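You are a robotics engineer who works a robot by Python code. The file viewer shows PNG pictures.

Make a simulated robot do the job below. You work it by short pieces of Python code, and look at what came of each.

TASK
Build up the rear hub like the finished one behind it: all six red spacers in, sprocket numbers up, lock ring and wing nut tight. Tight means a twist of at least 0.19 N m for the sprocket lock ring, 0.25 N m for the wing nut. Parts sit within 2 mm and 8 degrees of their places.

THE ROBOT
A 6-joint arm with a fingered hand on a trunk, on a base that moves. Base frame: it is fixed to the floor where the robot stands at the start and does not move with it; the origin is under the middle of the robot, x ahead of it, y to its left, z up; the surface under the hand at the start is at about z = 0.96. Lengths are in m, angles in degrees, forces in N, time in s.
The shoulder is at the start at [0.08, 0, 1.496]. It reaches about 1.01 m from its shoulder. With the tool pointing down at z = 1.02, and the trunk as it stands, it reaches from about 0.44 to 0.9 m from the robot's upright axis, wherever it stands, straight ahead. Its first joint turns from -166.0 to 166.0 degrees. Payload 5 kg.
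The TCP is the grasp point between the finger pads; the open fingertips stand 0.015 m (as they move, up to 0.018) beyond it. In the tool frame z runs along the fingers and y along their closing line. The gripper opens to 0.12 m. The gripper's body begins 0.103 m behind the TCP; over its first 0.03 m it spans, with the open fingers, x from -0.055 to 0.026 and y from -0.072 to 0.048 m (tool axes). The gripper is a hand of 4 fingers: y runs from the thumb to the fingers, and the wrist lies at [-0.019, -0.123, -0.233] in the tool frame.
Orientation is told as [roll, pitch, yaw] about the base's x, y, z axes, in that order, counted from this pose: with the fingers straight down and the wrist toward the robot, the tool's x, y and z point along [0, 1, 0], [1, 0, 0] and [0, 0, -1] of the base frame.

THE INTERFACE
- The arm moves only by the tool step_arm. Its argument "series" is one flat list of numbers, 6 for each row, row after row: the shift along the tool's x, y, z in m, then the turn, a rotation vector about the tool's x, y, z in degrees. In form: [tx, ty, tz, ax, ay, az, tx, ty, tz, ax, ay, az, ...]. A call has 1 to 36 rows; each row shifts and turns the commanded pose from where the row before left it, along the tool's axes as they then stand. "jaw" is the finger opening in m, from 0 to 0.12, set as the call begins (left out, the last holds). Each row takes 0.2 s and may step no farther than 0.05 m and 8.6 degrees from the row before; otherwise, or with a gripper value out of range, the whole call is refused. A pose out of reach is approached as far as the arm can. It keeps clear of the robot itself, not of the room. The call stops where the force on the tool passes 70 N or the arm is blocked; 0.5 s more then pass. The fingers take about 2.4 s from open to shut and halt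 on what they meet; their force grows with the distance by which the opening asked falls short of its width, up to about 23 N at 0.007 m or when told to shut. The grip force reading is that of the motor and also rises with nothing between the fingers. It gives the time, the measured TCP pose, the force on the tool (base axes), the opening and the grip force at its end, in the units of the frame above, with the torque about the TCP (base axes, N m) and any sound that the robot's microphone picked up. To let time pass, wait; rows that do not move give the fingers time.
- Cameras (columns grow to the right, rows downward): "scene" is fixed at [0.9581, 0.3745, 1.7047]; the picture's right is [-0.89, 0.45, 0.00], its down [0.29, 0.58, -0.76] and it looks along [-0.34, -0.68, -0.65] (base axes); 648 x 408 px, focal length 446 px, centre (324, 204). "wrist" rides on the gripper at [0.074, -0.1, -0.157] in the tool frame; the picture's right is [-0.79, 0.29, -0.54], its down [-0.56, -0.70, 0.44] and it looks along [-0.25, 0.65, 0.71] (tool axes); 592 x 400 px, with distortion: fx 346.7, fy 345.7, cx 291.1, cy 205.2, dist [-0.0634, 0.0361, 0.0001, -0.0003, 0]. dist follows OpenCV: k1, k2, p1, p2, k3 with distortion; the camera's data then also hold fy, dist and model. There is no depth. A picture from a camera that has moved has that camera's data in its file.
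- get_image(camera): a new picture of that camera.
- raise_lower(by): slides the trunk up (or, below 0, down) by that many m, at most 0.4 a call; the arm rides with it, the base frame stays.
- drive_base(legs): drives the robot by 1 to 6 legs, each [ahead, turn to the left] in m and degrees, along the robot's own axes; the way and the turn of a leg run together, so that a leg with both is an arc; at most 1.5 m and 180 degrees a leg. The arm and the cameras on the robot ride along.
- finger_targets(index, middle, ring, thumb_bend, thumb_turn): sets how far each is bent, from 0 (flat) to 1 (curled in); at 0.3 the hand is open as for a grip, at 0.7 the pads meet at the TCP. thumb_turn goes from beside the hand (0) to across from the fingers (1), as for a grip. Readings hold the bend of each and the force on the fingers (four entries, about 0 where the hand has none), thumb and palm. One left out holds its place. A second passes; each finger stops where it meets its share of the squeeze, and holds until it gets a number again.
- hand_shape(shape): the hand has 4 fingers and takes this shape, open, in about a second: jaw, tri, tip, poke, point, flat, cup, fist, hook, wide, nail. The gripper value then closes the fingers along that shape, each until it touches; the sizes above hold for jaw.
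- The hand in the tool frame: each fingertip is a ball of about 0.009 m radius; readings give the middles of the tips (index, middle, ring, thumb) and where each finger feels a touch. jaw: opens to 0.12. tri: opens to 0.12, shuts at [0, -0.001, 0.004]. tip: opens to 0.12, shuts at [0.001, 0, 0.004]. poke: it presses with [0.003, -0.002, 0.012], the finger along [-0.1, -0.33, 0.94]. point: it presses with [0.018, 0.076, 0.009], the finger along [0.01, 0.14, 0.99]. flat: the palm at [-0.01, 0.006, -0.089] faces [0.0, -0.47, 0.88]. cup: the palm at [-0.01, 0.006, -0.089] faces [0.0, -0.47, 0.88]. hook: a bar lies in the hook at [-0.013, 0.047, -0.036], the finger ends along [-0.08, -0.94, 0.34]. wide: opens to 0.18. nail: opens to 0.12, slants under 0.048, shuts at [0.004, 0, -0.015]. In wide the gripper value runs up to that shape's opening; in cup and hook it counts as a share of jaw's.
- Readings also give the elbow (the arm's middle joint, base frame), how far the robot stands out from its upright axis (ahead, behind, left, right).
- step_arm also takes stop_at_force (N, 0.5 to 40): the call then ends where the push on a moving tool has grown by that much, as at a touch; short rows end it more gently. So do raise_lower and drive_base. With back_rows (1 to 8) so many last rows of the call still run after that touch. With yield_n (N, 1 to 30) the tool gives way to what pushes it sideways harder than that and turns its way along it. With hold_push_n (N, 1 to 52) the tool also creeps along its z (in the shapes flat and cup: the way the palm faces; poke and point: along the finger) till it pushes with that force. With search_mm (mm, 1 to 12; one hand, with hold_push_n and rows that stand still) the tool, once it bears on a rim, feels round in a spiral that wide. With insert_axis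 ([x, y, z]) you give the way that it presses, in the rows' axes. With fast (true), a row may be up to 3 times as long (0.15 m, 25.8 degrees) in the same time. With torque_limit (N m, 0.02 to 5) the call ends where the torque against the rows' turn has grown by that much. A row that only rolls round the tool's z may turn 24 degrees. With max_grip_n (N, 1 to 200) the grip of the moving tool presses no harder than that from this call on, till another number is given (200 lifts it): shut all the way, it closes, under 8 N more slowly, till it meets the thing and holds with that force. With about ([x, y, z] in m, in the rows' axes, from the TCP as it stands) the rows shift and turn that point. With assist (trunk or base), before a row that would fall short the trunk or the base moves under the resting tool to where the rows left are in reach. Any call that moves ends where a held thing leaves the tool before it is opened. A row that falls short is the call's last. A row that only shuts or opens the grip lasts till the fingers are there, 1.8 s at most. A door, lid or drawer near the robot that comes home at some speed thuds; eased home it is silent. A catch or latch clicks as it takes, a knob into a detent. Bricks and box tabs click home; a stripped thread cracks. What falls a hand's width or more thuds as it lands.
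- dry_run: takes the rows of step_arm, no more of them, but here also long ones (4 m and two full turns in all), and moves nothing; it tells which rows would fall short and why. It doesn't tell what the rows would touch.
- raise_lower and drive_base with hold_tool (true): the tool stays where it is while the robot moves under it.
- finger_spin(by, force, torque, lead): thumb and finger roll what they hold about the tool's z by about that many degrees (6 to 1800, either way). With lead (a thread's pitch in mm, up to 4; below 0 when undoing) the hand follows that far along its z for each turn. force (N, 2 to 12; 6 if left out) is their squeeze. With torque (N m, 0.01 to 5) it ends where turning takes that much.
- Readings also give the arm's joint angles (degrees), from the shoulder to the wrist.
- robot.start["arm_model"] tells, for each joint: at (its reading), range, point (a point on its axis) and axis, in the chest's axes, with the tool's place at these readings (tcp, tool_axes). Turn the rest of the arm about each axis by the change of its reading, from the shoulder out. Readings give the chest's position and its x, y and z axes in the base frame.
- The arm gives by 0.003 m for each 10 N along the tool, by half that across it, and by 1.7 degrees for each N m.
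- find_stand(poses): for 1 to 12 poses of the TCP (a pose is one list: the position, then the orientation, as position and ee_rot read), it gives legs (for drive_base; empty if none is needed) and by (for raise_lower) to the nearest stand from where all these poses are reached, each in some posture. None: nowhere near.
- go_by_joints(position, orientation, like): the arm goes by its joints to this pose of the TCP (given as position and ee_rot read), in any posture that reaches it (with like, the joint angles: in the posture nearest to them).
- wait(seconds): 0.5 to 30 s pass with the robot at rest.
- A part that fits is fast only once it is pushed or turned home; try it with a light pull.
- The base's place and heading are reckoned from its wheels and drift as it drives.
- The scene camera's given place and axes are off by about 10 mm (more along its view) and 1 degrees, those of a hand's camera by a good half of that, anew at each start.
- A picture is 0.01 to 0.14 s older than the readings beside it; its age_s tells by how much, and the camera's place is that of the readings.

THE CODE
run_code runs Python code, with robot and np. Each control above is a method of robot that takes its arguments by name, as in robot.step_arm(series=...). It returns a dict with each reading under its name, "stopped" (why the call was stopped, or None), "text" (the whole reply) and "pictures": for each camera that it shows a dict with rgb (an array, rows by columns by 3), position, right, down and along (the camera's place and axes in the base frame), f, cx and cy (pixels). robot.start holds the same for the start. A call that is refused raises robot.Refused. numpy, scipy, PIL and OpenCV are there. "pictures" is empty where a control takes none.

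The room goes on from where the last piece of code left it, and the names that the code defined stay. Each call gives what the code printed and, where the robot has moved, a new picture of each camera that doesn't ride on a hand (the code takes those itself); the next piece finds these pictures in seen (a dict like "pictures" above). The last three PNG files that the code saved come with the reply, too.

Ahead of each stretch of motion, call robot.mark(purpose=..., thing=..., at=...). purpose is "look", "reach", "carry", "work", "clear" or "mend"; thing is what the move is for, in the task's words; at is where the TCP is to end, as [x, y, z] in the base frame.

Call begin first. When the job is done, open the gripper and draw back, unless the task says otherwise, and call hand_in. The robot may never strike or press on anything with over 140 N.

Request:
begin()

```text
The code runs in /workdir/runs/start0.
clock: 0.0
position: [0.5098, -0.3068, 0.976]
ee_rot: [0.1, 0.1, 0.0]
ft_force: [0.3, 0.7, 0.5]
ft_torque: [-0.01, -0.02, 0.01]
width: 0.1195
gripper_force: 0.0
shape: jaw
bend: [0.3, 0.3, 0.3, 0.3, 0.97]
finger forces: [0.0, 0.1, 0.0, 0.0, 0.1, 0.1]
fingertips: [[0.0077, 0.0674, 0.0033], [-0.0137, 0.069, 0.0048], [-0.0364, 0.0694, 0.0002], [-0.0004, -0.0686, 0.0015]]
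joint angles: [46.7, 12.0, 0.0, 102.3, 25.9, -87.4, -41.6]
elbow: [0.1659, -0.088, 1.1076]
trunk travel left (down, up): [-0.775, 0.065]
robot x, y, heading: [-0.0039, 0.0039, -0.1]
stands out: [0.602, 0.296, 0.338, 0.381]
chest position: [-0.0002, -0.0004, 1.4965]
chest axes: [[1.0, -0.0005, 0.0003], [0.0005, 1.0, 0.0002], [-0.0003, -0.0002, 1.0]]
at 0 s; pictures: scene
```

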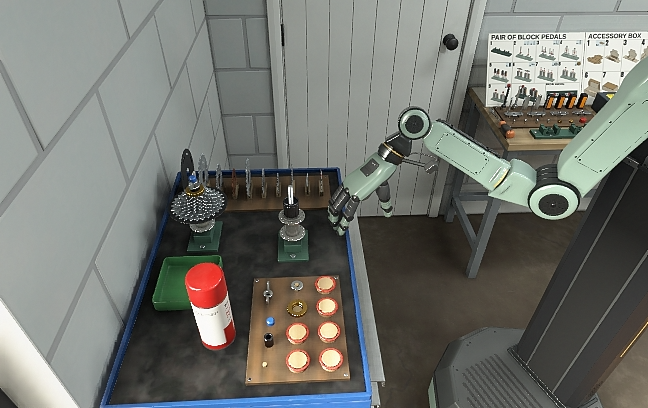

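```python
from PIL import Image
import cv2, json
print(robot.start.keys())
for k,v in robot.start.items():
    if k not in('pictures','text'): print(k,v)
s=robot.get_image(camera='scene'); w=robot.get_image(camera='wrist')
print(s.keys())
for d in (s,w):
    for c,p in d['pictures'].items():
        print(c,{k:v for k,v in p.items() if k!='rgb'})
S0=s['pictures']['scene']; W0=w['pictures']['wrist']
def crop(p,box,sc,name):
    im=Image.fromarray(p['rgb'] if isinstance(p,dict) else p).crop(box)
    im=im.resize((int(im.width*sc),int(im.height*sc)),Image.LANCZOS); im.save(name)
crop(S0,(150,135,370,275),6,'a.png')
crop(S0,(230,265,370,395),7,'b.png')
crop(W0,(0,0,592,400),2,'c.png')
```

```text
dict_keys(['stopped', 'text', 'clock', 'position', 'ee_rot', 'ft_force', 'ft_torque', 'width', 'gripper_force', 'shape', 'bend', 'finger forces', 'fingertips', 'joint angles', 'elbow', 'trunk travel left (down, up)', 'robot x, y, heading', 'stands out', 'chest position', 'chest axes', 'pictures', 'arm_model'])
stopped None
clock 0.0
position [0.5098, -0.3068, 0.976]
ee_rot [0.1, 0.1, 0.0]
ft_force [0.3, 0.7, 0.5]
ft_torque [-0.01, -0.02, 0.01]
width 0.1195
gripper_force 0.0
shape jaw
bend [0.3, 0.3, 0.3, 0.3, 0.97]
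finger forces [0.0, 0.1, 0.0, 0.0, 0.1, 0.1]
fingertips [[0.0077, 0.0674, 0.0033], [-0.0137, 0.069, 0.0048], [-0.0364, 0.0694, 0.0002], [-0.0004, -0.0686, 0.0015]]
joint angles [46.7, 12.0, 0.0, 102.3, 25.9, -87.4, -41.6]
elbow [0.1659, -0.088, 1.1076]
trunk travel left (down, up) [-0.775, 0.065]
robot x, y, heading [-0.0039, 0.0039, -0.1]
stands out [0.602, 0.296, 0.338, 0.381]
chest position [-0.0002, -0.0004, 1.4965]
chest axes [[1.0, -0.0005, 0.0003], [0.0005, 1.0, 0.0002], [-0.0003, -0.0002, 1.0]]
arm_model {'at': [46.68, 11.98, 0.0, 102.29, 25.95, -87.37, -41.56], 'range': [[-164.0, 164.0], [-66.0, 124.0], [0.0, 0.0], [2.0, 147.0], [-164.0, 164.0], [-115.0, 115.0], [-172.0, 172.0]], 'point': [[0.0804, 0.0003, 0.1051], [0.0804, 0.0002, 0.0], [0.0978, -0.0182, -0.1194], [0.1643, -0.0889, -0.3902], [0.2432, -0.1726, -0.3808], [0.3878, -0.3259, -0.2858], [0.4298, -0.3258, -0.3418]], 'axis': [[-0.0003, -0.0002, -1.0], [-0.7276, -0.686, 0.0003], [0.0, 0.0, 0.0], [-0.7276, -0.686, 0.0003], [0.6255, -0.6632, 0.411], [-0.5309, -0.7478, -0.3986], [0.5998, 0.0006, -0.8001]], 'slides': [False, False, False, False, False, False, False], 'tcp': [0.5101, -0.3062, -0.5191], 'tool_axes': [[0.0002, 1.0, 0.001], [1.0, -0.0002, -0.0025], [-0.0025, 0.001, -1.0]]}
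dict_keys(['stopped', 'text', 'taken', 'pictures'])
scene {'position': array([0.9581, 0.3745, 1.7047]), 'right': array([-0.8936,  0.4489,  0.    ]), 'down': array([ 0.2904,  0.5781, -0.7625]), 'along': array([-0.3423, -0.6814, -0.647 ]), 'f': 446.0, 'cx': 324.0, 'cy': 204.0, 'age_s': 0.113}
wrist {'position': array([ 0.4074, -0.231 ,  1.1337]), 'right': array([ 0.289 , -0.7903,  0.5402]), 'down': array([-0.7008, -0.559 , -0.4429]), 'along': array([ 0.6521, -0.2506, -0.7155]), 'f': 346.7, 'cx': 291.1, 'cy': 205.2, 'fy': 345.7, 'dist': array([-0.0634,  0.0361,  0.0001, -0.0003,  0.    ]), 'model': 'radial', 'age_s': 0.135}
at 0 s; pictures: a.png, b.png, c.png
```

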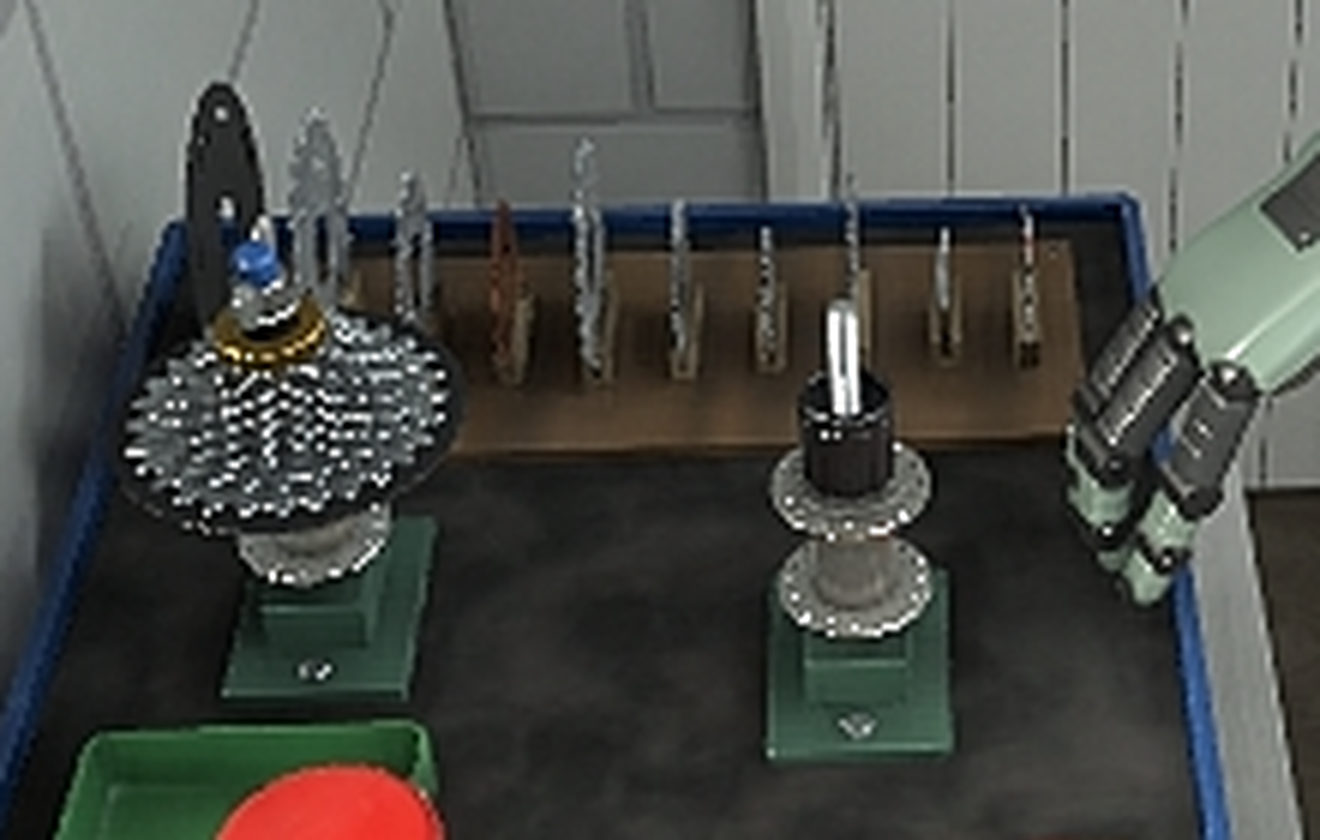

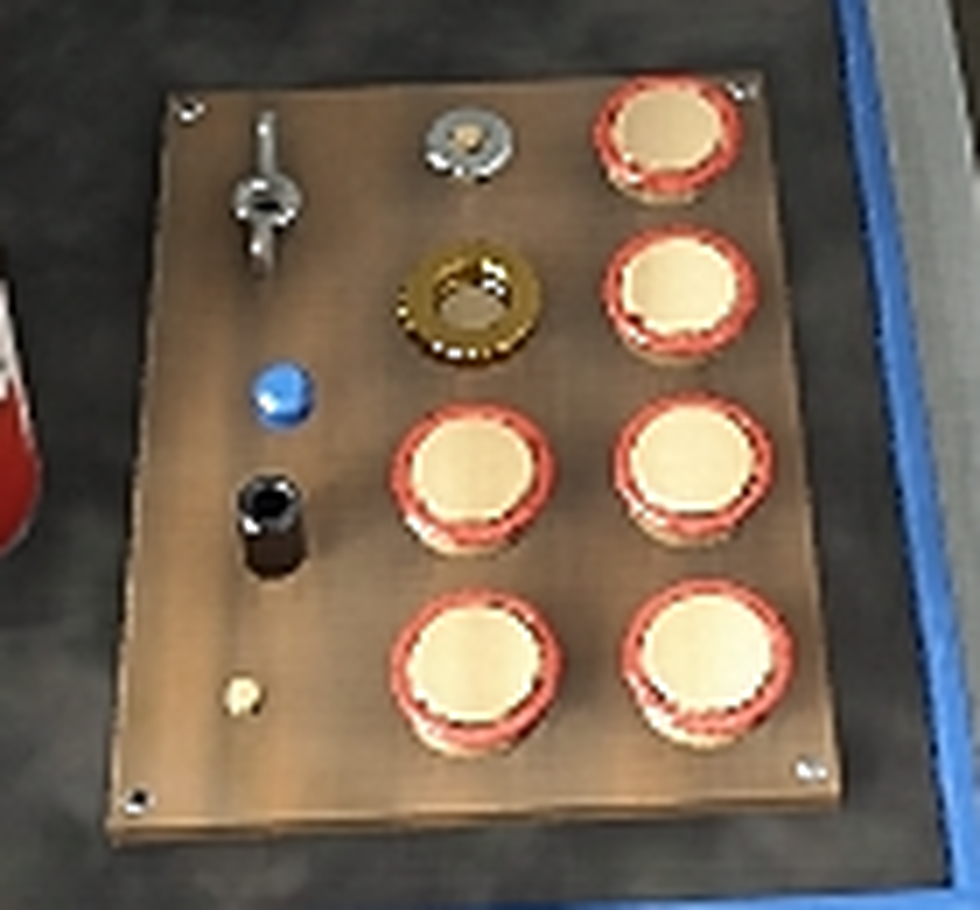

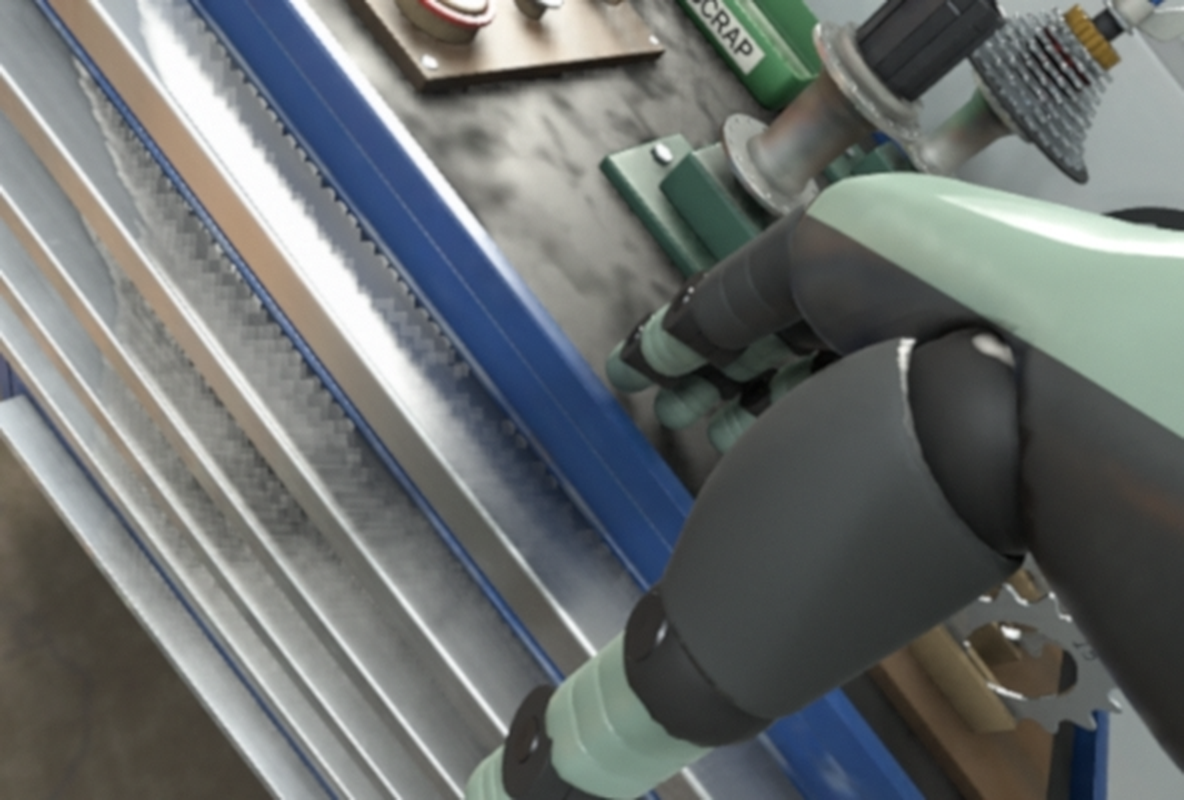

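```python
from scipy.spatial.transform import Rotation as Rot
def ray(p,u,v):
    if 'dist' in p:
        K=np.array([[p['f'],0,p['cx']],[0,p['fy'],p['cy']],[0,0,1]])
        x,y=cv2.undistortPoints(np.array([[[u,v]]],float),K,np.array(p['dist']))[0,0]
    else: x,y=(u-p['cx'])/p['f'],(v-p['cy'])/p['f']
    d=x*np.array(p['right'])+y*np.array(p['down'])+np.array(p['along'])
    return np.array(p['position']),d/np.linalg.norm(d)
def proj(p,P):
    P=np.atleast_2d(P)-p['position']
    z=P@p['along'];x=P@p['right']/z;y=P@p['down']/z
    if 'dist' in p:
        k1,k2,p1,p2,k3=p['dist'];r2=x*x+y*y;s=1+k1*r2+k2*r2*r2
        x,y=x*s+2*p1*x*y+p2*(r2+2*x*x),y*s+p1*(r2+2*y*y)+2*p2*x*y
    return np.stack([p['f']*x+p['cx'],p.get('fy',p['f'])*y+p['cy']],-1)
def tri(*obs):
    A=np.zeros((3,3));b=np.zeros(3);rs=[]
    for p,u,v in obs:
        o,d=ray(p,u,v);M=np.eye(3)-np.outer(d,d);A+=M;b+=M@o;rs.append((o,M))
    X=np.linalg.solve(A,b)
    return X,[round(1000*np.linalg.norm(M@(X-o)),1) for o,M in rs]
def onz(p,u,v,z):
    o,d=ray(p,u,v);return o+d*(z-o[2])/d[2]
np.set_printoptions(precision=4,suppress=True,linewidth=160)
print('screw board',tri((S0,230+740/7,265+90/7),(W0,430/2,62/2)))
print('screw board2',tri((S0,230+188/7,265+108/7),(W0,652/2,40/2)))
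print('screw hub',tri((S0,150+857/6,135+725/6),(W0,663/2,152/2)))
print('corner hub base',tri((S0,150+953/6,135+745/6),(W0,603/2,160/2)))
print('fingers',proj(S0,np.array([[0.5098+0.0674,-0.3068+0.0077,0.976-0.0033],[0.5098-0.0686,-0.3068,0.975]])))
print(s['text']); 
a=robot.get_image(camera='scene')['pictures']['scene']['rgb'].astype(float)
print(np.abs(a-S0['rgb']).mean())
crop(S0,(0,0,648,408),2.5,'a.png')
crop(W0,(400,0,592,110),7,'c.png')
crop(W0,(430,260,592,400),7,'b.png')
```

```text
screw board (array([ 0.6574, -0.1727,  0.9711]), [np.float64(2.5), np.float64(2.5)])
screw board2 (array([ 0.8098, -0.2395,  0.9736]), [np.float64(2.3), np.float64(2.3)])
screw hub (array([ 0.7139, -0.271 ,  0.9747]), [np.float64(3.7), np.float64(3.7)])
corner hub base (array([ 0.6844, -0.2499,  0.969 ]), [np.float64(3.2), np.float64(3.2)])
fingers [[339.941  228.3893]
 [386.5225 208.9792]]
taken
0.7981572258533043
at 0 s; pictures: a.png, c.png, b.png
```

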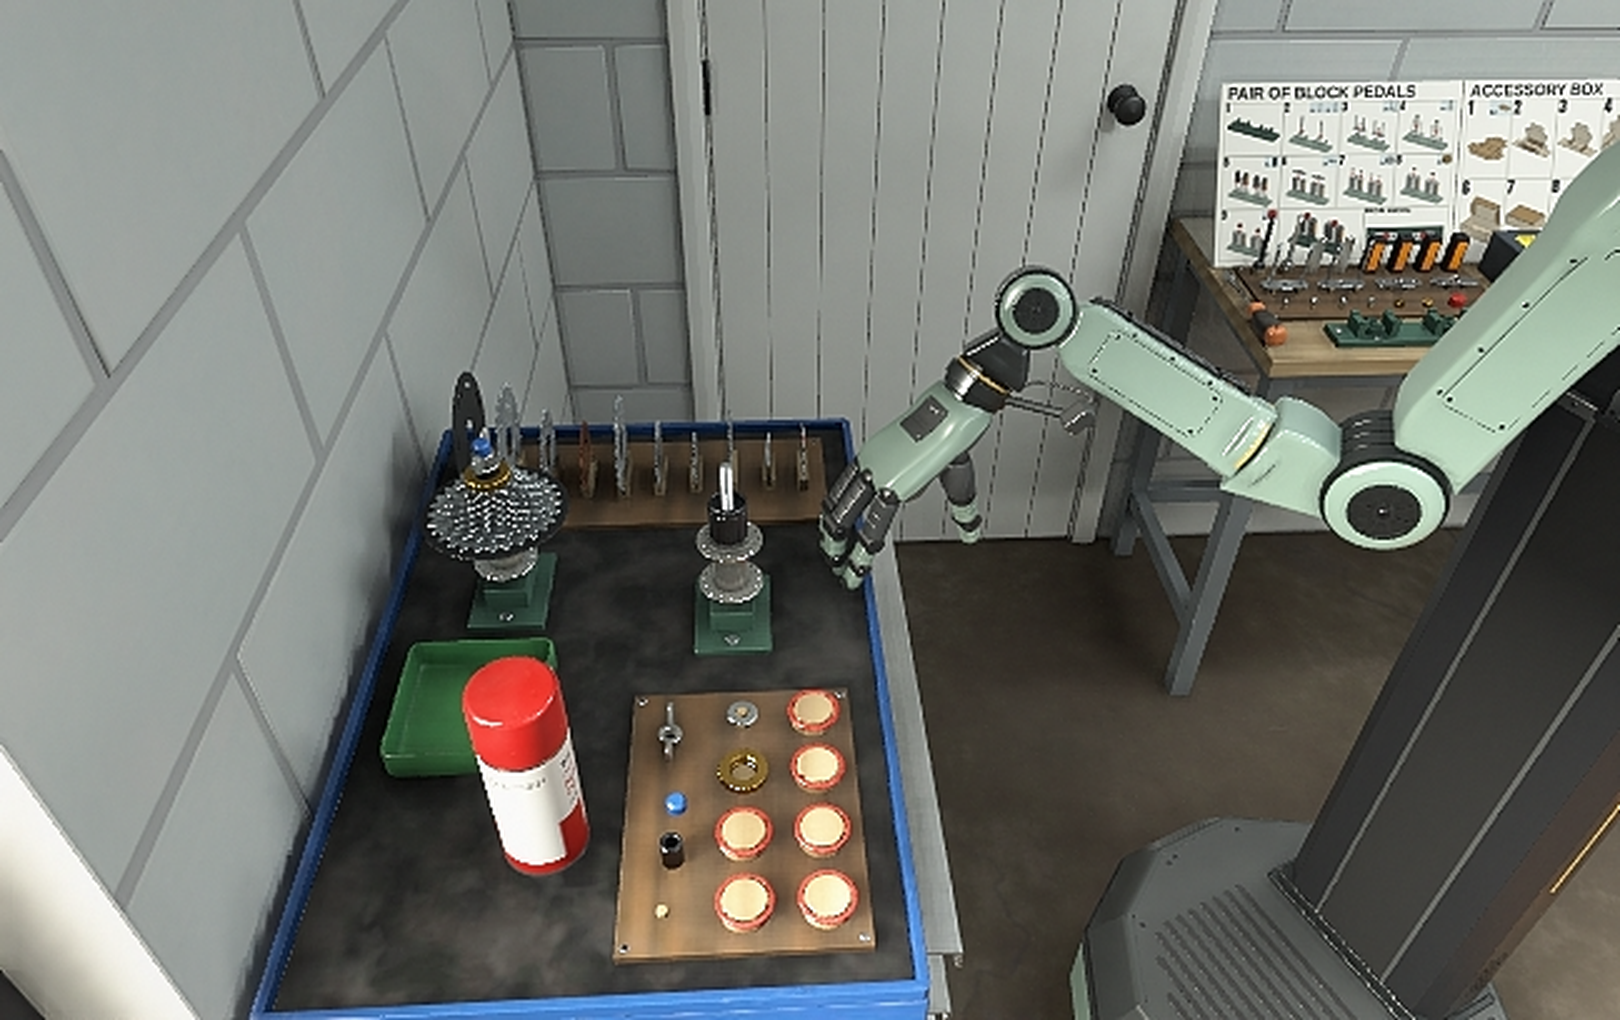

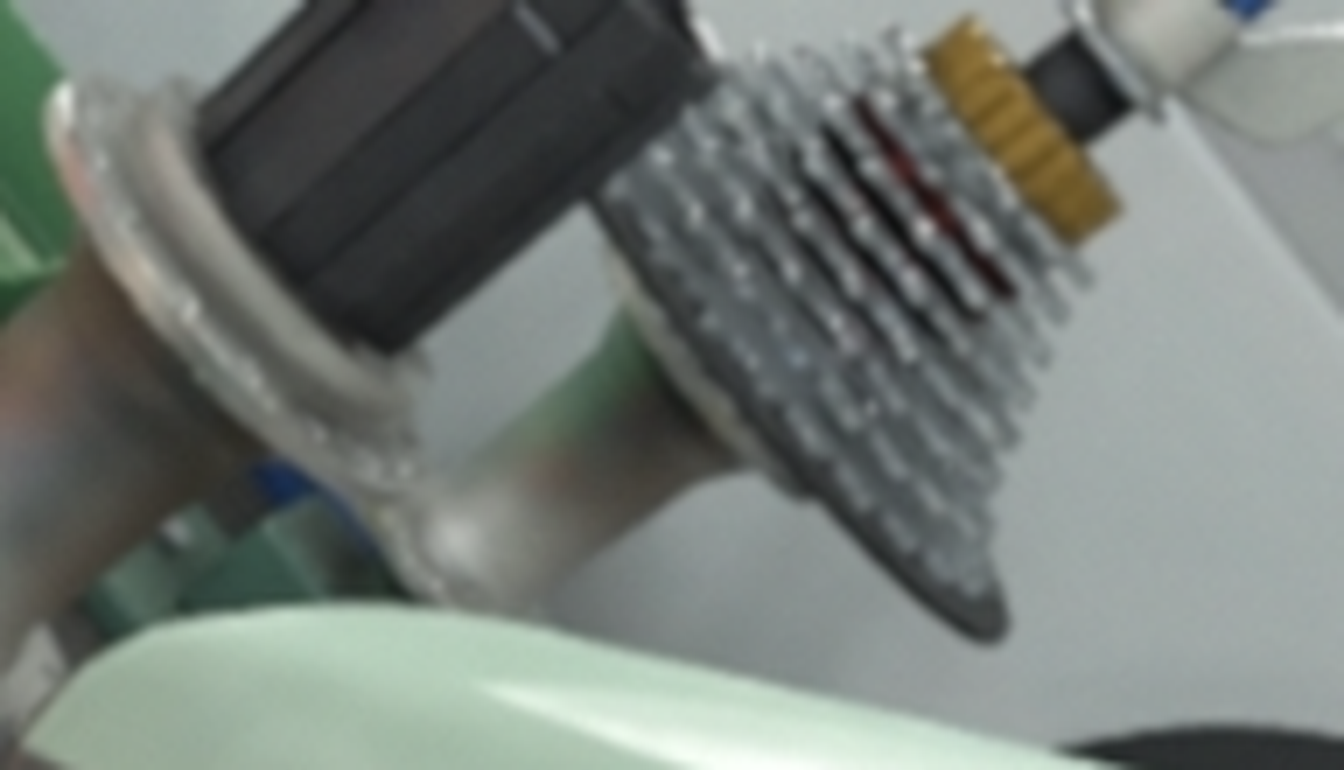

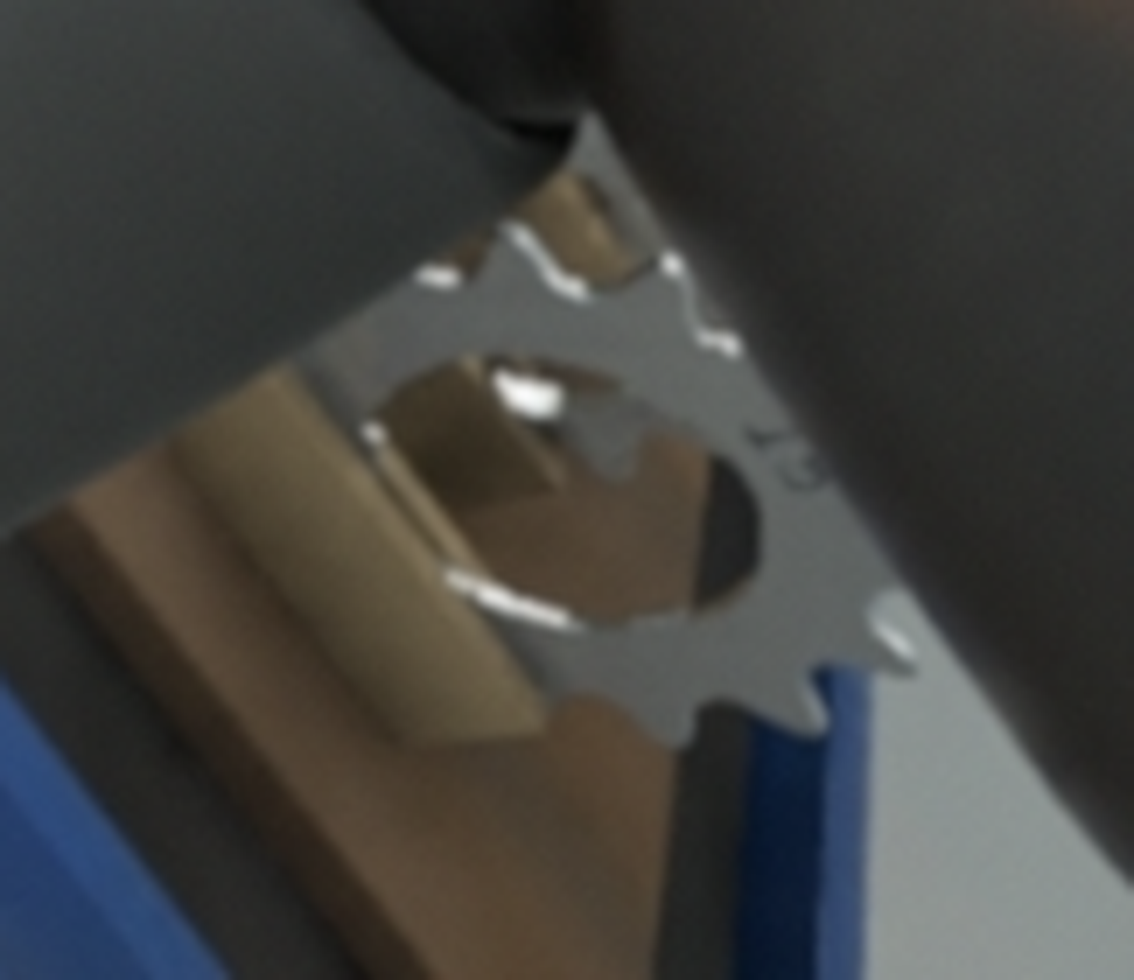

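```python
a=np.radians(-23.7)
EX=np.array([np.cos(a),np.sin(a),0]);EY=np.array([-np.sin(a),np.cos(a),0]);EZ=np.array([0,0,1.])
RB=np.stack([EX,EY,EZ],1)
def tb(P): return np.asarray(P)@RB
def A(u,v): return (150+u/6,135+v/6)
def B(u,v): return (230+u/7,265+v/7)
def F(u,v): return (u/2.5,v/2.5)
for n,uv,z in [('screwNR',B(740,90),.972),('screwFR',B(188,108),.972),('screwNL',B(810,770),.972),('screwFL',B(136,800),.972),
 ('sp1',B(668,130),.99),('sp2',B(680,288),.99),('sp3',B(693,462),.99),('sp4',B(707,656),.99),('sp5',B(473,472),.99),('sp6',B(476,665),.99),
 ('lock',B(470,295),.985),('washer',B(468,140),.985),('wing',B(267,200),.985),('cap',B(282,392),.985),('sleeve',B(270,500),.995),('peg',B(241,692),.985),
 ('hubbase1',A(953,745),.968),('hubbase2',A(768,750),.968),('hubbase3',A(945,570),.968),
 ('ref1',A(408,692),.968),('ref2',A(222,692),.968),('ref3',A(437,518),.968),
 ('rackNL',A(1078,435),.97),('rackNR',A(1072,240),.97),
 ('s0',A(1028,365),.97),('s1',A(947,362),.97),('s3',A(770,372),.97),('s4',A(683,378),.97),('s5',A(597,382),.97),('s6',A(510,385),.97),
 ('tabNR',F(848,420),.98),('tabFR',F(447,430),.98),('tabNL',F(925,990),.98),('can',F(548,845),.96),('trayNR',F(555,640),.99),('trayFL',F(383,765),.99)]:
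    P=onz(S0,*uv,z);print(n,P,tb(P))
print(tb([0,0,0]),tb(S0['position']))
# hub axis heights
for n,uv in [('flange lo',A(855,585)),('flange hi',A(851,490)),('body top',A(846,398)),('axle top',A(841,305))]:
    o,d=ray(S0,*uv);print(n,[ (z,tb(onz(S0,*uv,z))[:2]) for z in (1.0,1.05,1.1,1.15)])
```

```text
screwNR [ 0.6571 -0.1693  0.972 ] [0.6697 0.1091 0.972 ]
screwFR [ 0.8092 -0.2378  0.972 ] [0.8366 0.1075 0.972 ]
screwNL [0.744  0.0329 0.972 ] [0.668  0.3292 0.972 ]
screwFL [ 0.8971 -0.0351  0.972 ] [0.8356 0.3284 0.972 ]
sp1 [ 0.6904 -0.152   0.99  ] [0.6932 0.1383 0.99  ]
sp2 [ 0.7127 -0.1003  0.99  ] [0.6929 0.1946 0.99  ]
sp3 [ 0.7351 -0.0488  0.99  ] [0.6927 0.2508 0.99  ]
sp4 [0.7577 0.003  0.99  ] [0.6926 0.3073 0.99  ]
sp5 [ 0.7884 -0.0721  0.99  ] [0.7509 0.2509 0.99  ]
sp6 [ 0.8106 -0.0208  0.99  ] [0.7506 0.3068 0.99  ]
lock [ 0.7646 -0.1279  0.985 ] [0.7515 0.1902 0.985 ]
washer [ 0.7426 -0.1787  0.985 ] [0.7518 0.1349 0.985 ]
wing [ 0.8033 -0.1845  0.985 ] [0.8098 0.1539 0.985 ]
cap [ 0.8234 -0.1215  0.985 ] [0.8028 0.2197 0.985 ]
sleeve [ 0.8403 -0.085   0.995 ] [0.8036 0.2599 0.995 ]
peg [ 0.8652 -0.0432  0.985 ] [0.8096 0.3082 0.985 ]
hubbase1 [ 0.6838 -0.2468  0.968 ] [0.7253 0.0489 0.968 ]
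hubbase2 [ 0.7462 -0.2753  0.968 ] [0.7939 0.0479 0.968 ]
hubbase3 [ 0.6467 -0.3333  0.968 ] [ 0.7261 -0.0452  0.968 ]
ref1 [ 0.8569 -0.364   0.968 ] [0.931  0.0111 0.968 ]
ref2 [ 0.9199 -0.3957  0.968 ] [1.0014 0.0074 0.968 ]
ref3 [ 0.8184 -0.4538  0.968 ] [ 0.9318 -0.0866  0.968 ]
rackNL [ 0.5628 -0.3807  0.97  ] [ 0.6683 -0.1224  0.97  ]
rackNR [ 0.5024 -0.5039  0.97  ] [ 0.6626 -0.2595  0.97  ]
s0 [ 0.5609 -0.4317  0.97  ] [ 0.6871 -0.1699  0.97  ]
s1 [ 0.5914 -0.4494  0.97  ] [ 0.7221 -0.1738  0.97  ]
s3 [ 0.6627 -0.4775  0.97  ] [ 0.7987 -0.1709  0.97  ]
s4 [ 0.6977 -0.4906  0.97  ] [ 0.8361 -0.1688  0.97  ]
s5 [ 0.7318 -0.5047  0.97  ] [ 0.8729 -0.168   0.97  ]
s6 [ 0.7659 -0.5195  0.97  ] [ 0.9101 -0.1679  0.97  ]
tabNR [ 0.4677 -0.5078  0.98  ] [ 0.6323 -0.277   0.98  ]
tabFR [ 0.8697 -0.6888  0.98  ] [ 1.0732 -0.2811  0.98  ]
tabNL [0.7282 0.0875 0.98  ] [0.6316 0.3728 0.98  ]
can [ 0.9198 -0.1467  0.96  ] [0.9012 0.2354 0.96  ]
trayNR [ 0.857  -0.3215  0.99  ] [0.914  0.0501 0.99  ]
trayFL [ 1.0158 -0.2529  0.99  ] [1.0318 0.1767 0.99  ]
[0. 0. 0.] [0.7268 0.728  1.7047]
flange lo [(1.0, array([ 0.7603, -0.0052])), (1.05, array([0.7579, 0.0468])), (1.1, array([0.7556, 0.0988])), (1.15, array([0.7532, 0.1509]))]
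flange hi [(1.0, array([ 0.762 , -0.0592])), (1.05, array([ 0.7595, -0.0033])), (1.1, array([0.757 , 0.0526])), (1.15, array([0.7545, 0.1084]))]
body top [(1.0, array([ 0.7642, -0.1157])), (1.05, array([ 0.7616, -0.0559])), (1.1, array([0.7589, 0.004 ])), (1.15, array([0.7563, 0.0639]))]
axle top [(1.0, array([ 0.7666, -0.1778])), (1.05, array([ 0.7638, -0.1136])), (1.1, array([ 0.761 , -0.0493])), (1.15, array([0.7582, 0.015 ]))]
at 0 s; pictures: none, as the robot has not moved
```

```python
from scipy.optimize import least_squares
AM=robot.start['arm_model']
R0=np.array([[0,1,0],[1,0,0],[0,0,-1.]])  # columns: tool axes in base
def Rof(rpy): return Rot.from_euler('xyz',rpy,degrees=True).as_matrix()@R0
def rpyof(R): return Rot.from_matrix(R@R0.T).as_euler('xyz',degrees=True)
JI=[0,1,3,4,5,6]
q0=np.array(AM['at'])[JI];PT=np.array(AM['point'])[JI];AX=np.array(AM['axis'])[JI];AX/=np.linalg.norm(AX,axis=1)[:,None]
RNG=np.array(AM['range'])[JI]
TA=np.array(AM['tool_axes']).T
def fk(q,full=False):
    R=np.eye(3);t=np.zeros(3);pts=[]
    for i in range(6):
        pts.append(R@PT[i]+t)
        Ri=cv2.Rodrigues(AX[i]*np.radians(q[i]-q0[i]))[0]
        t=t+R@(PT[i]-Ri@PT[i]);R=R@Ri
    if full: return R@np.array(AM['tcp'])+t,R@TA,np.array(pts)
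    return R@np.array(AM['tcp'])+t,R@TA
def ik(P,R,chest,qs):
    cp,cR=chest;Pl=cR.T@(P-cp);Rl=cR.T@R
    def f(q):
        p,r=fk(q);return np.r_[(p-Pl)*1000,cv2.Rodrigues(r@Rl.T)[0].ravel()*200]
    r=least_squares(f,np.array(qs,float),method='lm');return r.x,np.linalg.norm(r.fun)
def Rz(d): return Rot.from_euler('z',d,degrees=True).as_matrix()
def Rx(d): return Rot.from_euler('x',d,degrees=True).as_matrix()
def Ry(d): return Rot.from_euler('y',d,degrees=True).as_matrix()
def Rdown(yaw): return Rz(yaw)@R0
def Rflat(az): # thumb up, fingers pointing to azimuth az
    z=np.array([np.cos(np.radians(az)),np.sin(np.radians(az)),0]);y=np.array([0,0,-1.]);return np.stack([np.cross(y,z),y,z],1)
def allik(P,R,chest):
    out=[]
    for s in [(0,10,100,0,-80,0),(0,10,100,90,80,0),(0,10,100,-90,80,90),(0,10,100,0,-80,150),(0,10,100,0,-80,-150)]:
        q,e=ik(P,R,chest,s);q=(q+180)%360-180
        if e<1 and not any(np.abs(q-o).max()<1 for o in out): out.append(q)
    return [(np.round(q),bool(np.all((q>RNG[:,0])&(q<RNG[:,1])))) for q in out]
for z in (0.1,0.2,0.3):
    print(z,[tb(onz(S0,*F(*uv),z)) for uv in [(1072,980),(1085,925),(1130,852),(1215,820)]])
print('handles',[tb(onz(S0,*F(962,950),z)) for z in (0.85,0.9,0.94)])
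for bx,by in [(0.18,0.04),(0.22,0.045)]:
  ch=(np.array([bx,by,1.4965]),np.eye(3));print('base',bx,by)
  for n,P,R in [('guard',[1.02,-0.2,1.08],Rdown(0)),('s0',[0.687,-0.2,1.02],Rdown(0)),('s0rev',[0.687,-0.2,1.02],Rdown(180)),('s5rev',[0.87,-0.2,1.06],Rdown(180)),
     ('flat0',[0.715,0,1.1],Rflat(0)),('flat-40',[0.73,0.03,1.1],Rflat(-40)),('flat+40',[0.73,-0.03,1.1],Rflat(40)),('hub',[0.76,0,1.1],Rdown(0)),('sp4',[0.69,0.31,0.99],Rdown(0))]:
    print(n,allik(np.array(P),R,ch))
```

```text
0.1 [array([ 0.2958, -0.0624,  0.1   ]), array([ 0.2555, -0.1482,  0.1   ]), array([ 0.1513, -0.2711,  0.1   ]), array([-0.0073, -0.3238,  0.1   ])]
0.2 [array([ 0.3227, -0.0131,  0.2   ]), array([ 0.2848, -0.0936,  0.2   ]), array([ 0.1872, -0.2089,  0.2   ]), array([ 0.0384, -0.2583,  0.2   ])]
0.3 [array([0.3495, 0.0361, 0.3   ]), array([ 0.3142, -0.039 ,  0.3   ]), array([ 0.2231, -0.1466,  0.3   ]), array([ 0.0842, -0.1927,  0.3   ])]
handles [array([0.5803, 0.2776, 0.85  ]), array([0.5889, 0.304 , 0.9   ]), array([0.5957, 0.3251, 0.94  ])]
base 0.18 0.04
guard [(array([ 22.,  53.,  49.,  14., -68., -24.]), True), (array([  22.,   53.,   49., -166.,   68.,  156.]), False)]
s0 [(array([ 41.,   8., 115.,  23., -93., -33.]), True), (array([  41.,    8.,  115., -157.,   93.,  147.]), True)]
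s0rev [(array([  22.,   34.,   75.,  -21., -142.,  145.]), False), (array([ 22.,  34.,  75., 159., 142., -35.]), False)]
s5rev []
flat0 [(array([  5., -19., 137.,   5., -65., 175.]), False), (array([   5.,  -19.,  137., -175.,   65.,   -5.]), False)]
flat-40 [(array([ -27.,   -2.,  121.,  -47.,  -91., -127.]), True), (array([-27.,  -2., 121., 133.,  91.,  53.]), True)]
flat+40 [(array([ 36.,  -1., 121.,  52., -98., 121.]), True), (array([  36.,   -1.,  121., -128.,   98.,  -59.]), True)]
hub [(array([   9.,   12.,  126.,    6., -101.,   -6.]), True), (array([   9.,   12.,  126., -174.,  101.,  174.]), False)]
sp4 [(array([-39.,   6., 113., -22., -88.,  34.]), True), (array([ -39.,    6.,  113.,  158.,   88., -146.]), True)]
base 0.22 0.045
guard [(array([ 24.,  46.,  63.,  15., -75., -23.]), True), (array([  24.,   46.,   63., -165.,   75.,  157.]), False)]
s0 [(array([ 45.,   5., 120.,  25., -96., -36.]), True), (array([  45.,    5.,  120., -155.,   96.,  144.]), True)]
s0rev [(array([  24.,   29.,   84.,  -25., -145.,  140.]), False), (array([ 24.,  29.,  84., 155., 145., -40.]), False)]
s5rev []
flat0 [(array([  8., -25., 141.,   7., -63., 172.]), True), (array([   8.,  -26.,  141., -173.,   63.,   -8.]), False)]
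flat-40 [(array([ -30.,   -7.,  127.,  -49.,  -93., -125.]), True), (array([-30.,  -7., 127., 131.,  93.,  55.]), True)]
flat+40 [(array([  41.,   -5.,  125.,   54., -101.,  119.]), True), (array([  41.,   -5.,  125., -126.,  101.,  -61.]), True)]
hub [(array([  11.,    8.,  132.,    7., -103.,   -7.]), True), (array([  11.,    8.,  132., -173.,  103.,  173.]), False)]
sp4 [(array([-43.,   1., 118., -24., -90.,  36.]), True), (array([ -43.,    1.,  118.,  156.,   90., -144.]), True)]
at 0 s; pictures: none, as the robot has not moved
```

```python
from scipy.spatial.transform import Slerp
from scipy.interpolate import PchipInterpolator
import pickle
ST={'r':robot.start}
PICS={'S0':S0,'W0':W0}
def pose():
    r=ST['r'];return np.array(r['position']),Rof(r['ee_rot'])
def bpose():
    P,R=pose();return RB.T@P,RB.T@R
def chest():
    r=ST['r'];return RB.T@np.array(r['chest position']),RB.T@np.array(r['chest axes']).T
def qnow(): return np.array(ST['r']['joint angles'])[JI]
def rep(r=None):
    if r is not None: ST['r']=r
    r=ST['r'];P,R=bpose()
    print('t',r['clock'],'P',P,'rpy',rpyof(R).round(1),'F',(RB.T@r['ft_force']).round(1),'T',(RB.T@r['ft_torque']).round(3),'w',r['width'],'gf',r['gripper_force'],'ff',r['finger forces'],'q',r['joint angles'],'stop',r['stopped'],r.get('sound',''))
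    return r
def rows_from(poses,start):
    P,R=start;out=[]
    for P1,R1 in poses:
        out+=list(R.T@(P1-P))+list(np.degrees(Rot.from_matrix(R.T@R1).as_rotvec()));P,R=P1,R1
    return [float(x) for x in out]
def path(wps,start=None,v=0.04,w=7.5,ease=True):
    # smooth path through waypoints (bench frame); returns list of poses
    start=start or bpose();W=[start]+[(np.array(p,float),r) for p,r in wps]
    d=[max(np.linalg.norm(b[0]-a[0])/v,np.degrees(Rot.from_matrix(a[1].T@b[1]).magnitude())/w,1e-3) for a,b in zip(W,W[1:])]
    s=np.r_[0,np.cumsum(d)];sl=Slerp(s,Rot.from_matrix([x[1] for x in W]));pc=PchipInterpolator(s,np.array([x[0] for x in W]))
    n=max(1,int(np.ceil(s[-1]+(1 if ease and s[-1]>2 else 0))))
    while True:
        wt=np.ones(n)
        if ease and n>3: wt[0]=0.6;wt[-1]=0.4
        t=np.clip(np.cumsum(wt)/wt.sum()*s[-1],0,s[-1])
        ps=list(zip(pc(t),sl(t).as_matrix()));rw=np.array(rows_from(ps,start)).reshape(-1,6)
        if np.linalg.norm(rw[:,:3],axis=1).max()<0.0495 and np.linalg.norm(rw[:,3:],axis=1).max()<8.5: return ps
        n+=1
def check(ps,q=None,show=False):
    q=qnow() if q is None else q;ch=chest();Q=[]
    for P,R in ps:
        q,e=ik(P,R,ch,q);Q.append(np.r_[q,e])
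    Q=np.array(Q);m=np.minimum(Q[:,:6]-RNG[:,0],RNG[:,1]-Q[:,:6]).min(0)
    if show: print(Q.round(0))
    print('rows',len(ps),'margin',m.round(0),'err',Q[:,6].max().round(1),'maxstep',np.abs(np.diff(Q[:,:6],axis=0)).max(0).round(0) if len(Q)>1 else '', 'end',Q[-1,:6].round(0))
    return m.min()>1 and Q[:,6].max()<1
def go(wps,v=0.04,w=7.5,still=0,start=None,**kw):
    st=start or bpose();ps=path(wps,st,v,w)
    assert check(ps),'path not feasible'
    rw=rows_from(ps,st)+[0.]*6*still
    for i in range(0,len(rw),216):
        r=robot.step_arm(series=rw[i:i+216],**kw);ST['r']=r
        if r['stopped']: break
    ST['cmd']=ps[-1]
    return rep(r)
def mark(purpose,thing,at): robot.mark(purpose=purpose,thing=thing,at=[float(x) for x in RB@np.array(at)])
def snap(name,cam='wrist'):
    p=dict(robot.get_image(camera=cam)['pictures'][cam])
    for k in('position','right','down','along'): p[k]=RB.T@np.array(p[k])
    p['tool']=bpose();p['tips']=ST['r']['fingertips'];PICS[name]=p;return p
def show(p,name='a.png',box=None,sc=2,pts=None):
    im=p['rgb'];box=box or (0,0,im.shape[1],im.shape[0])
    I=np.array(Image.fromarray(im).crop(box).resize((int((box[2]-box[0])*sc),int((box[3]-box[1])*sc)),Image.BICUBIC))
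    if pts is not None:
        for u,v in proj(p,np.array(pts)): 
            if abs(u)<5000 and abs(v)<5000: cv2.circle(I,(int((u+.5-box[0])*sc),int((v+.5-box[1])*sc)),1,(0,255,0),-1)
    Image.fromarray(I).save(name)
P,R=bpose();print(P,rpyof(R))
mark('reach','spoke guard in the rack',P+[0,0,0.19])
go([(P+[-0.003,0,0.05],R),(P+RB.T@[-0.03,0.03,0.19],R)])
p=snap('w1');show(p,'a.png')
```

```text
[ 0.5901 -0.076   0.976 ] [ 0.1  0.1 23.7]
rows 6 margin [117.  79.  22. 134.  -2. 132.] err 0.0 maxstep [0. 2. 5. 1. 6. 4.] end [  47.   22.  125.   30. -117.  -26.]
Traceback (most recent call last):
  File "code5", line 68, in <module>
    go([(P+[-0.003,0,0.05],R),(P+RB.T@[-0.03,0.03,0.19],R)])
    ~~^^^^^^^^^^^^^^^^^^^^^^^^^^^^^^^^^^^^^^^^^^^^^^^^^^^^^^
  File "code5", line 47, in go
    assert check(ps),'path not feasible'
           ~~~~~^^^^
AssertionError: path not feasible
at 0 s; pictures: none, as the robot has not moved
```

```python
for cz in (1.4965,1.555):
  ch=(np.array([0.19,0.0,cz]),np.eye(3));print('cz',cz)
  for n,P,R in [('guard',[1.02,-0.2,1.08],Rdown(0)),('guardup',[1.02,-0.2,1.15],Rdown(0)),('s0',[0.687,-0.2,1.02],Rdown(0)),('s0up',[0.687,-0.2,1.13],Rdown(0)),
     ('flat20',[0.715,0,1.1],Rflat(20)),('flat20up',[0.715,0,1.19],Rflat(20)),('flat+40',[0.73,-0.03,1.1],Rflat(40)),('flat+40up',[0.73,-0.03,1.19],Rflat(40)),('hub',[0.76,0,1.1],Rdown(0)),('hubup',[0.76,0,1.18],Rdown(0)),('hubup+45',[0.76,0,1.16],Rdown(45)),('hubup+60',[0.76,0,1.12],Rdown(60)),('sp4',[0.69,0.31,0.99],Rdown(0)),('sp1up',[0.69,0.13,1.15],Rdown(0))]:
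    print(n,[o for o in allik(np.array(P),R,ch) if o[0][4]<0])
```

```text
cz 1.4965
guard [(array([ 19.,  48.,  59.,  12., -72., -19.]), True)]
guardup [(array([ 19.,  51.,  65.,  12., -80., -18.]), True)]
s0 [(array([ 37.,   4., 121.,  21., -93., -30.]), True)]
s0up [(array([  37.,   14.,  130.,   23., -111.,  -22.]), True)]
flat20 [(array([ 16., -18., 136.,  29., -73., 147.]), True)]
flat20up [(array([ 16., -10., 147.,  28., -90., 157.]), False)]
flat+40 [(array([ 32.,  -5., 125.,  49., -95., 124.]), True)]
flat+40up [(array([  32.,    2.,  135.,   52., -105.,  138.]), True)]
hub [(array([   3.,   11.,  128.,    2., -102.,   -2.]), True)]
hubup [(array([   3.,   20.,  133.,    2., -116.,   -2.]), False)]
hubup+45 [(array([  14.,   24.,  121.,   36., -118.,  -34.]), False)]
hubup+60 [(array([  15.,   23.,  113.,   41., -117.,  -49.]), False)]
sp4 [(array([-44.,   8., 110., -25., -89.,  38.]), True)]
sp1up [(array([ -20.,   11.,  140.,  -13., -115.,   11.]), False)]
cz 1.555
guard [(array([ 19.,  47.,  52.,  13., -63., -21.]), True)]
guardup [(array([ 19.,  48.,  60.,  12., -73., -19.]), True)]
s0 [(array([ 37.,   0., 114.,  21., -84., -33.]), True)]
s0up [(array([  37.,    8.,  126.,   22., -102.,  -26.]), True)]
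flat20 [(array([ 16., -21., 128.,  31., -64., 141.]), True)]
flat20up [(array([ 16., -16., 140.,  28., -79., 151.]), True)]
flat+40 [(array([ 32.,  -8., 117.,  49., -88., 116.]), True)]
flat+40up [(array([ 32.,  -3., 129.,  50., -98., 129.]), True)]
hub [(array([  3.,   5., 123.,   2., -91.,  -2.]), True)]
hubup [(array([   3.,   13.,  129.,    2., -106.,   -2.]), True)]
hubup+45 [(array([  14.,   18.,  117.,   33., -110.,  -40.]), True)]
hubup+60 [(array([  15.,   18.,  108.,   38., -111.,  -56.]), True)]
sp4 [(array([-44.,   6., 102., -25., -81.,  42.]), True)]
sp1up [(array([ -20.,    4.,  135.,  -12., -104.,   14.]), True)]
at 0 s; pictures: none, as the robot has not moved
```

```python
P,R=bpose()
mark('reach','spoke guard in the rack',[0.67,-0.245,1.16])
rep(robot.raise_lower(by=0.06))
p=snap('w1');show(p,'a.png')
P,R=bpose()
go([(P+RB.T@[-0.03,0.02,0.125],R)])
p=snap('w2');show(p,'b.png')
r=rep(robot.drive_base(legs=[[0.194,-23.7]]));print(r['text'])
p=snap('w3');show(p,'c.png')
```

```text
t 1.3 P [ 0.5915 -0.0757  1.0359] rpy [ 0.1  0.1 23.7] F [0.5 0.2 1.2] T [-0.009 -0.004  0.   ] w 0.1196 gf 0.1 ff [0.1, 0.1, 0.1, 0.0, 0.1, 0.0] q [46.7, 11.9, 0.0, 102.2, 26.0, -87.2, -41.6] stop None 
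rows 5 margin [116.  78.  27. 136.   8. 132.] err 0.0 maxstep [0. 2. 5. 1. 5. 2.] end [  48.   16.  120.   28. -107.  -33.]
t 2.8 P [ 0.5553 -0.0677  1.1632] rpy [ 0.   0.  23.6] F [0.9 0.6 0.3] T [ 0.015  0.04  -0.02 ] w 0.1196 gf 0.1 ff [0.1, 0.1, 0.0, 0.1, 0.0, 0.0] q [47.6, 16.2, 0.0, 120.4, 27.7, -107.5, -32.1] stop None 
t 4.7 P [ 0.67   -0.2444  1.1628] rpy [-0.   0.2  0.2] F [ 0.7 -0.3  0.1] T [-0.01  -0.026  0.   ] w 0.1196 gf 0.0 ff [0.0, 0.0, 0.0, 0.1, 0.1, 0.0] q [47.6, 16.2, 0.0, 120.3, 27.8, -107.6, -32.2] stop None 
clock: 4.7
position: [0.5153, -0.4931, 1.1628]
ee_rot: [0.0, 0.2, -23.5]
ft_force: [0.5, -0.6, 0.1]
ft_torque: [-0.02, -0.02, 0.0]
width: 0.1196
gripper_force: 0.0
shape: jaw
bend: [0.3, 0.3, 0.3, 0.3, 0.97]
finger forces: [0.0, 0.0, 0.0, 0.1, 0.1, 0.0]
fingertips: [[0.0077, 0.0674, 0.0033], [-0.0137, 0.069, 0.0048], [-0.0364, 0.0694, 0.0002], [-0.0004, -0.0686, 0.0015]]
joint angles: [47.6, 16.2, 0.0, 120.3, 27.8, -107.6, -32.2]
elbow: [0.3121, -0.2139, 1.1764]
trunk travel left (down, up): [-0.835, 0.005]
robot x, y, heading: [0.1882, -0.0407, -23.7]
stands out: [0.572, 0.296, 0.338, 0.358]
chest position: [0.1886, -0.0394, 1.5563]
chest axes: [[0.9165, -0.4001, 0.0009], [0.4001, 0.9165, -0.0004], [-0.0006, 0.0008, 1.0]]
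at 5 s; pictures: scene, a.png, b.png, c.png
```

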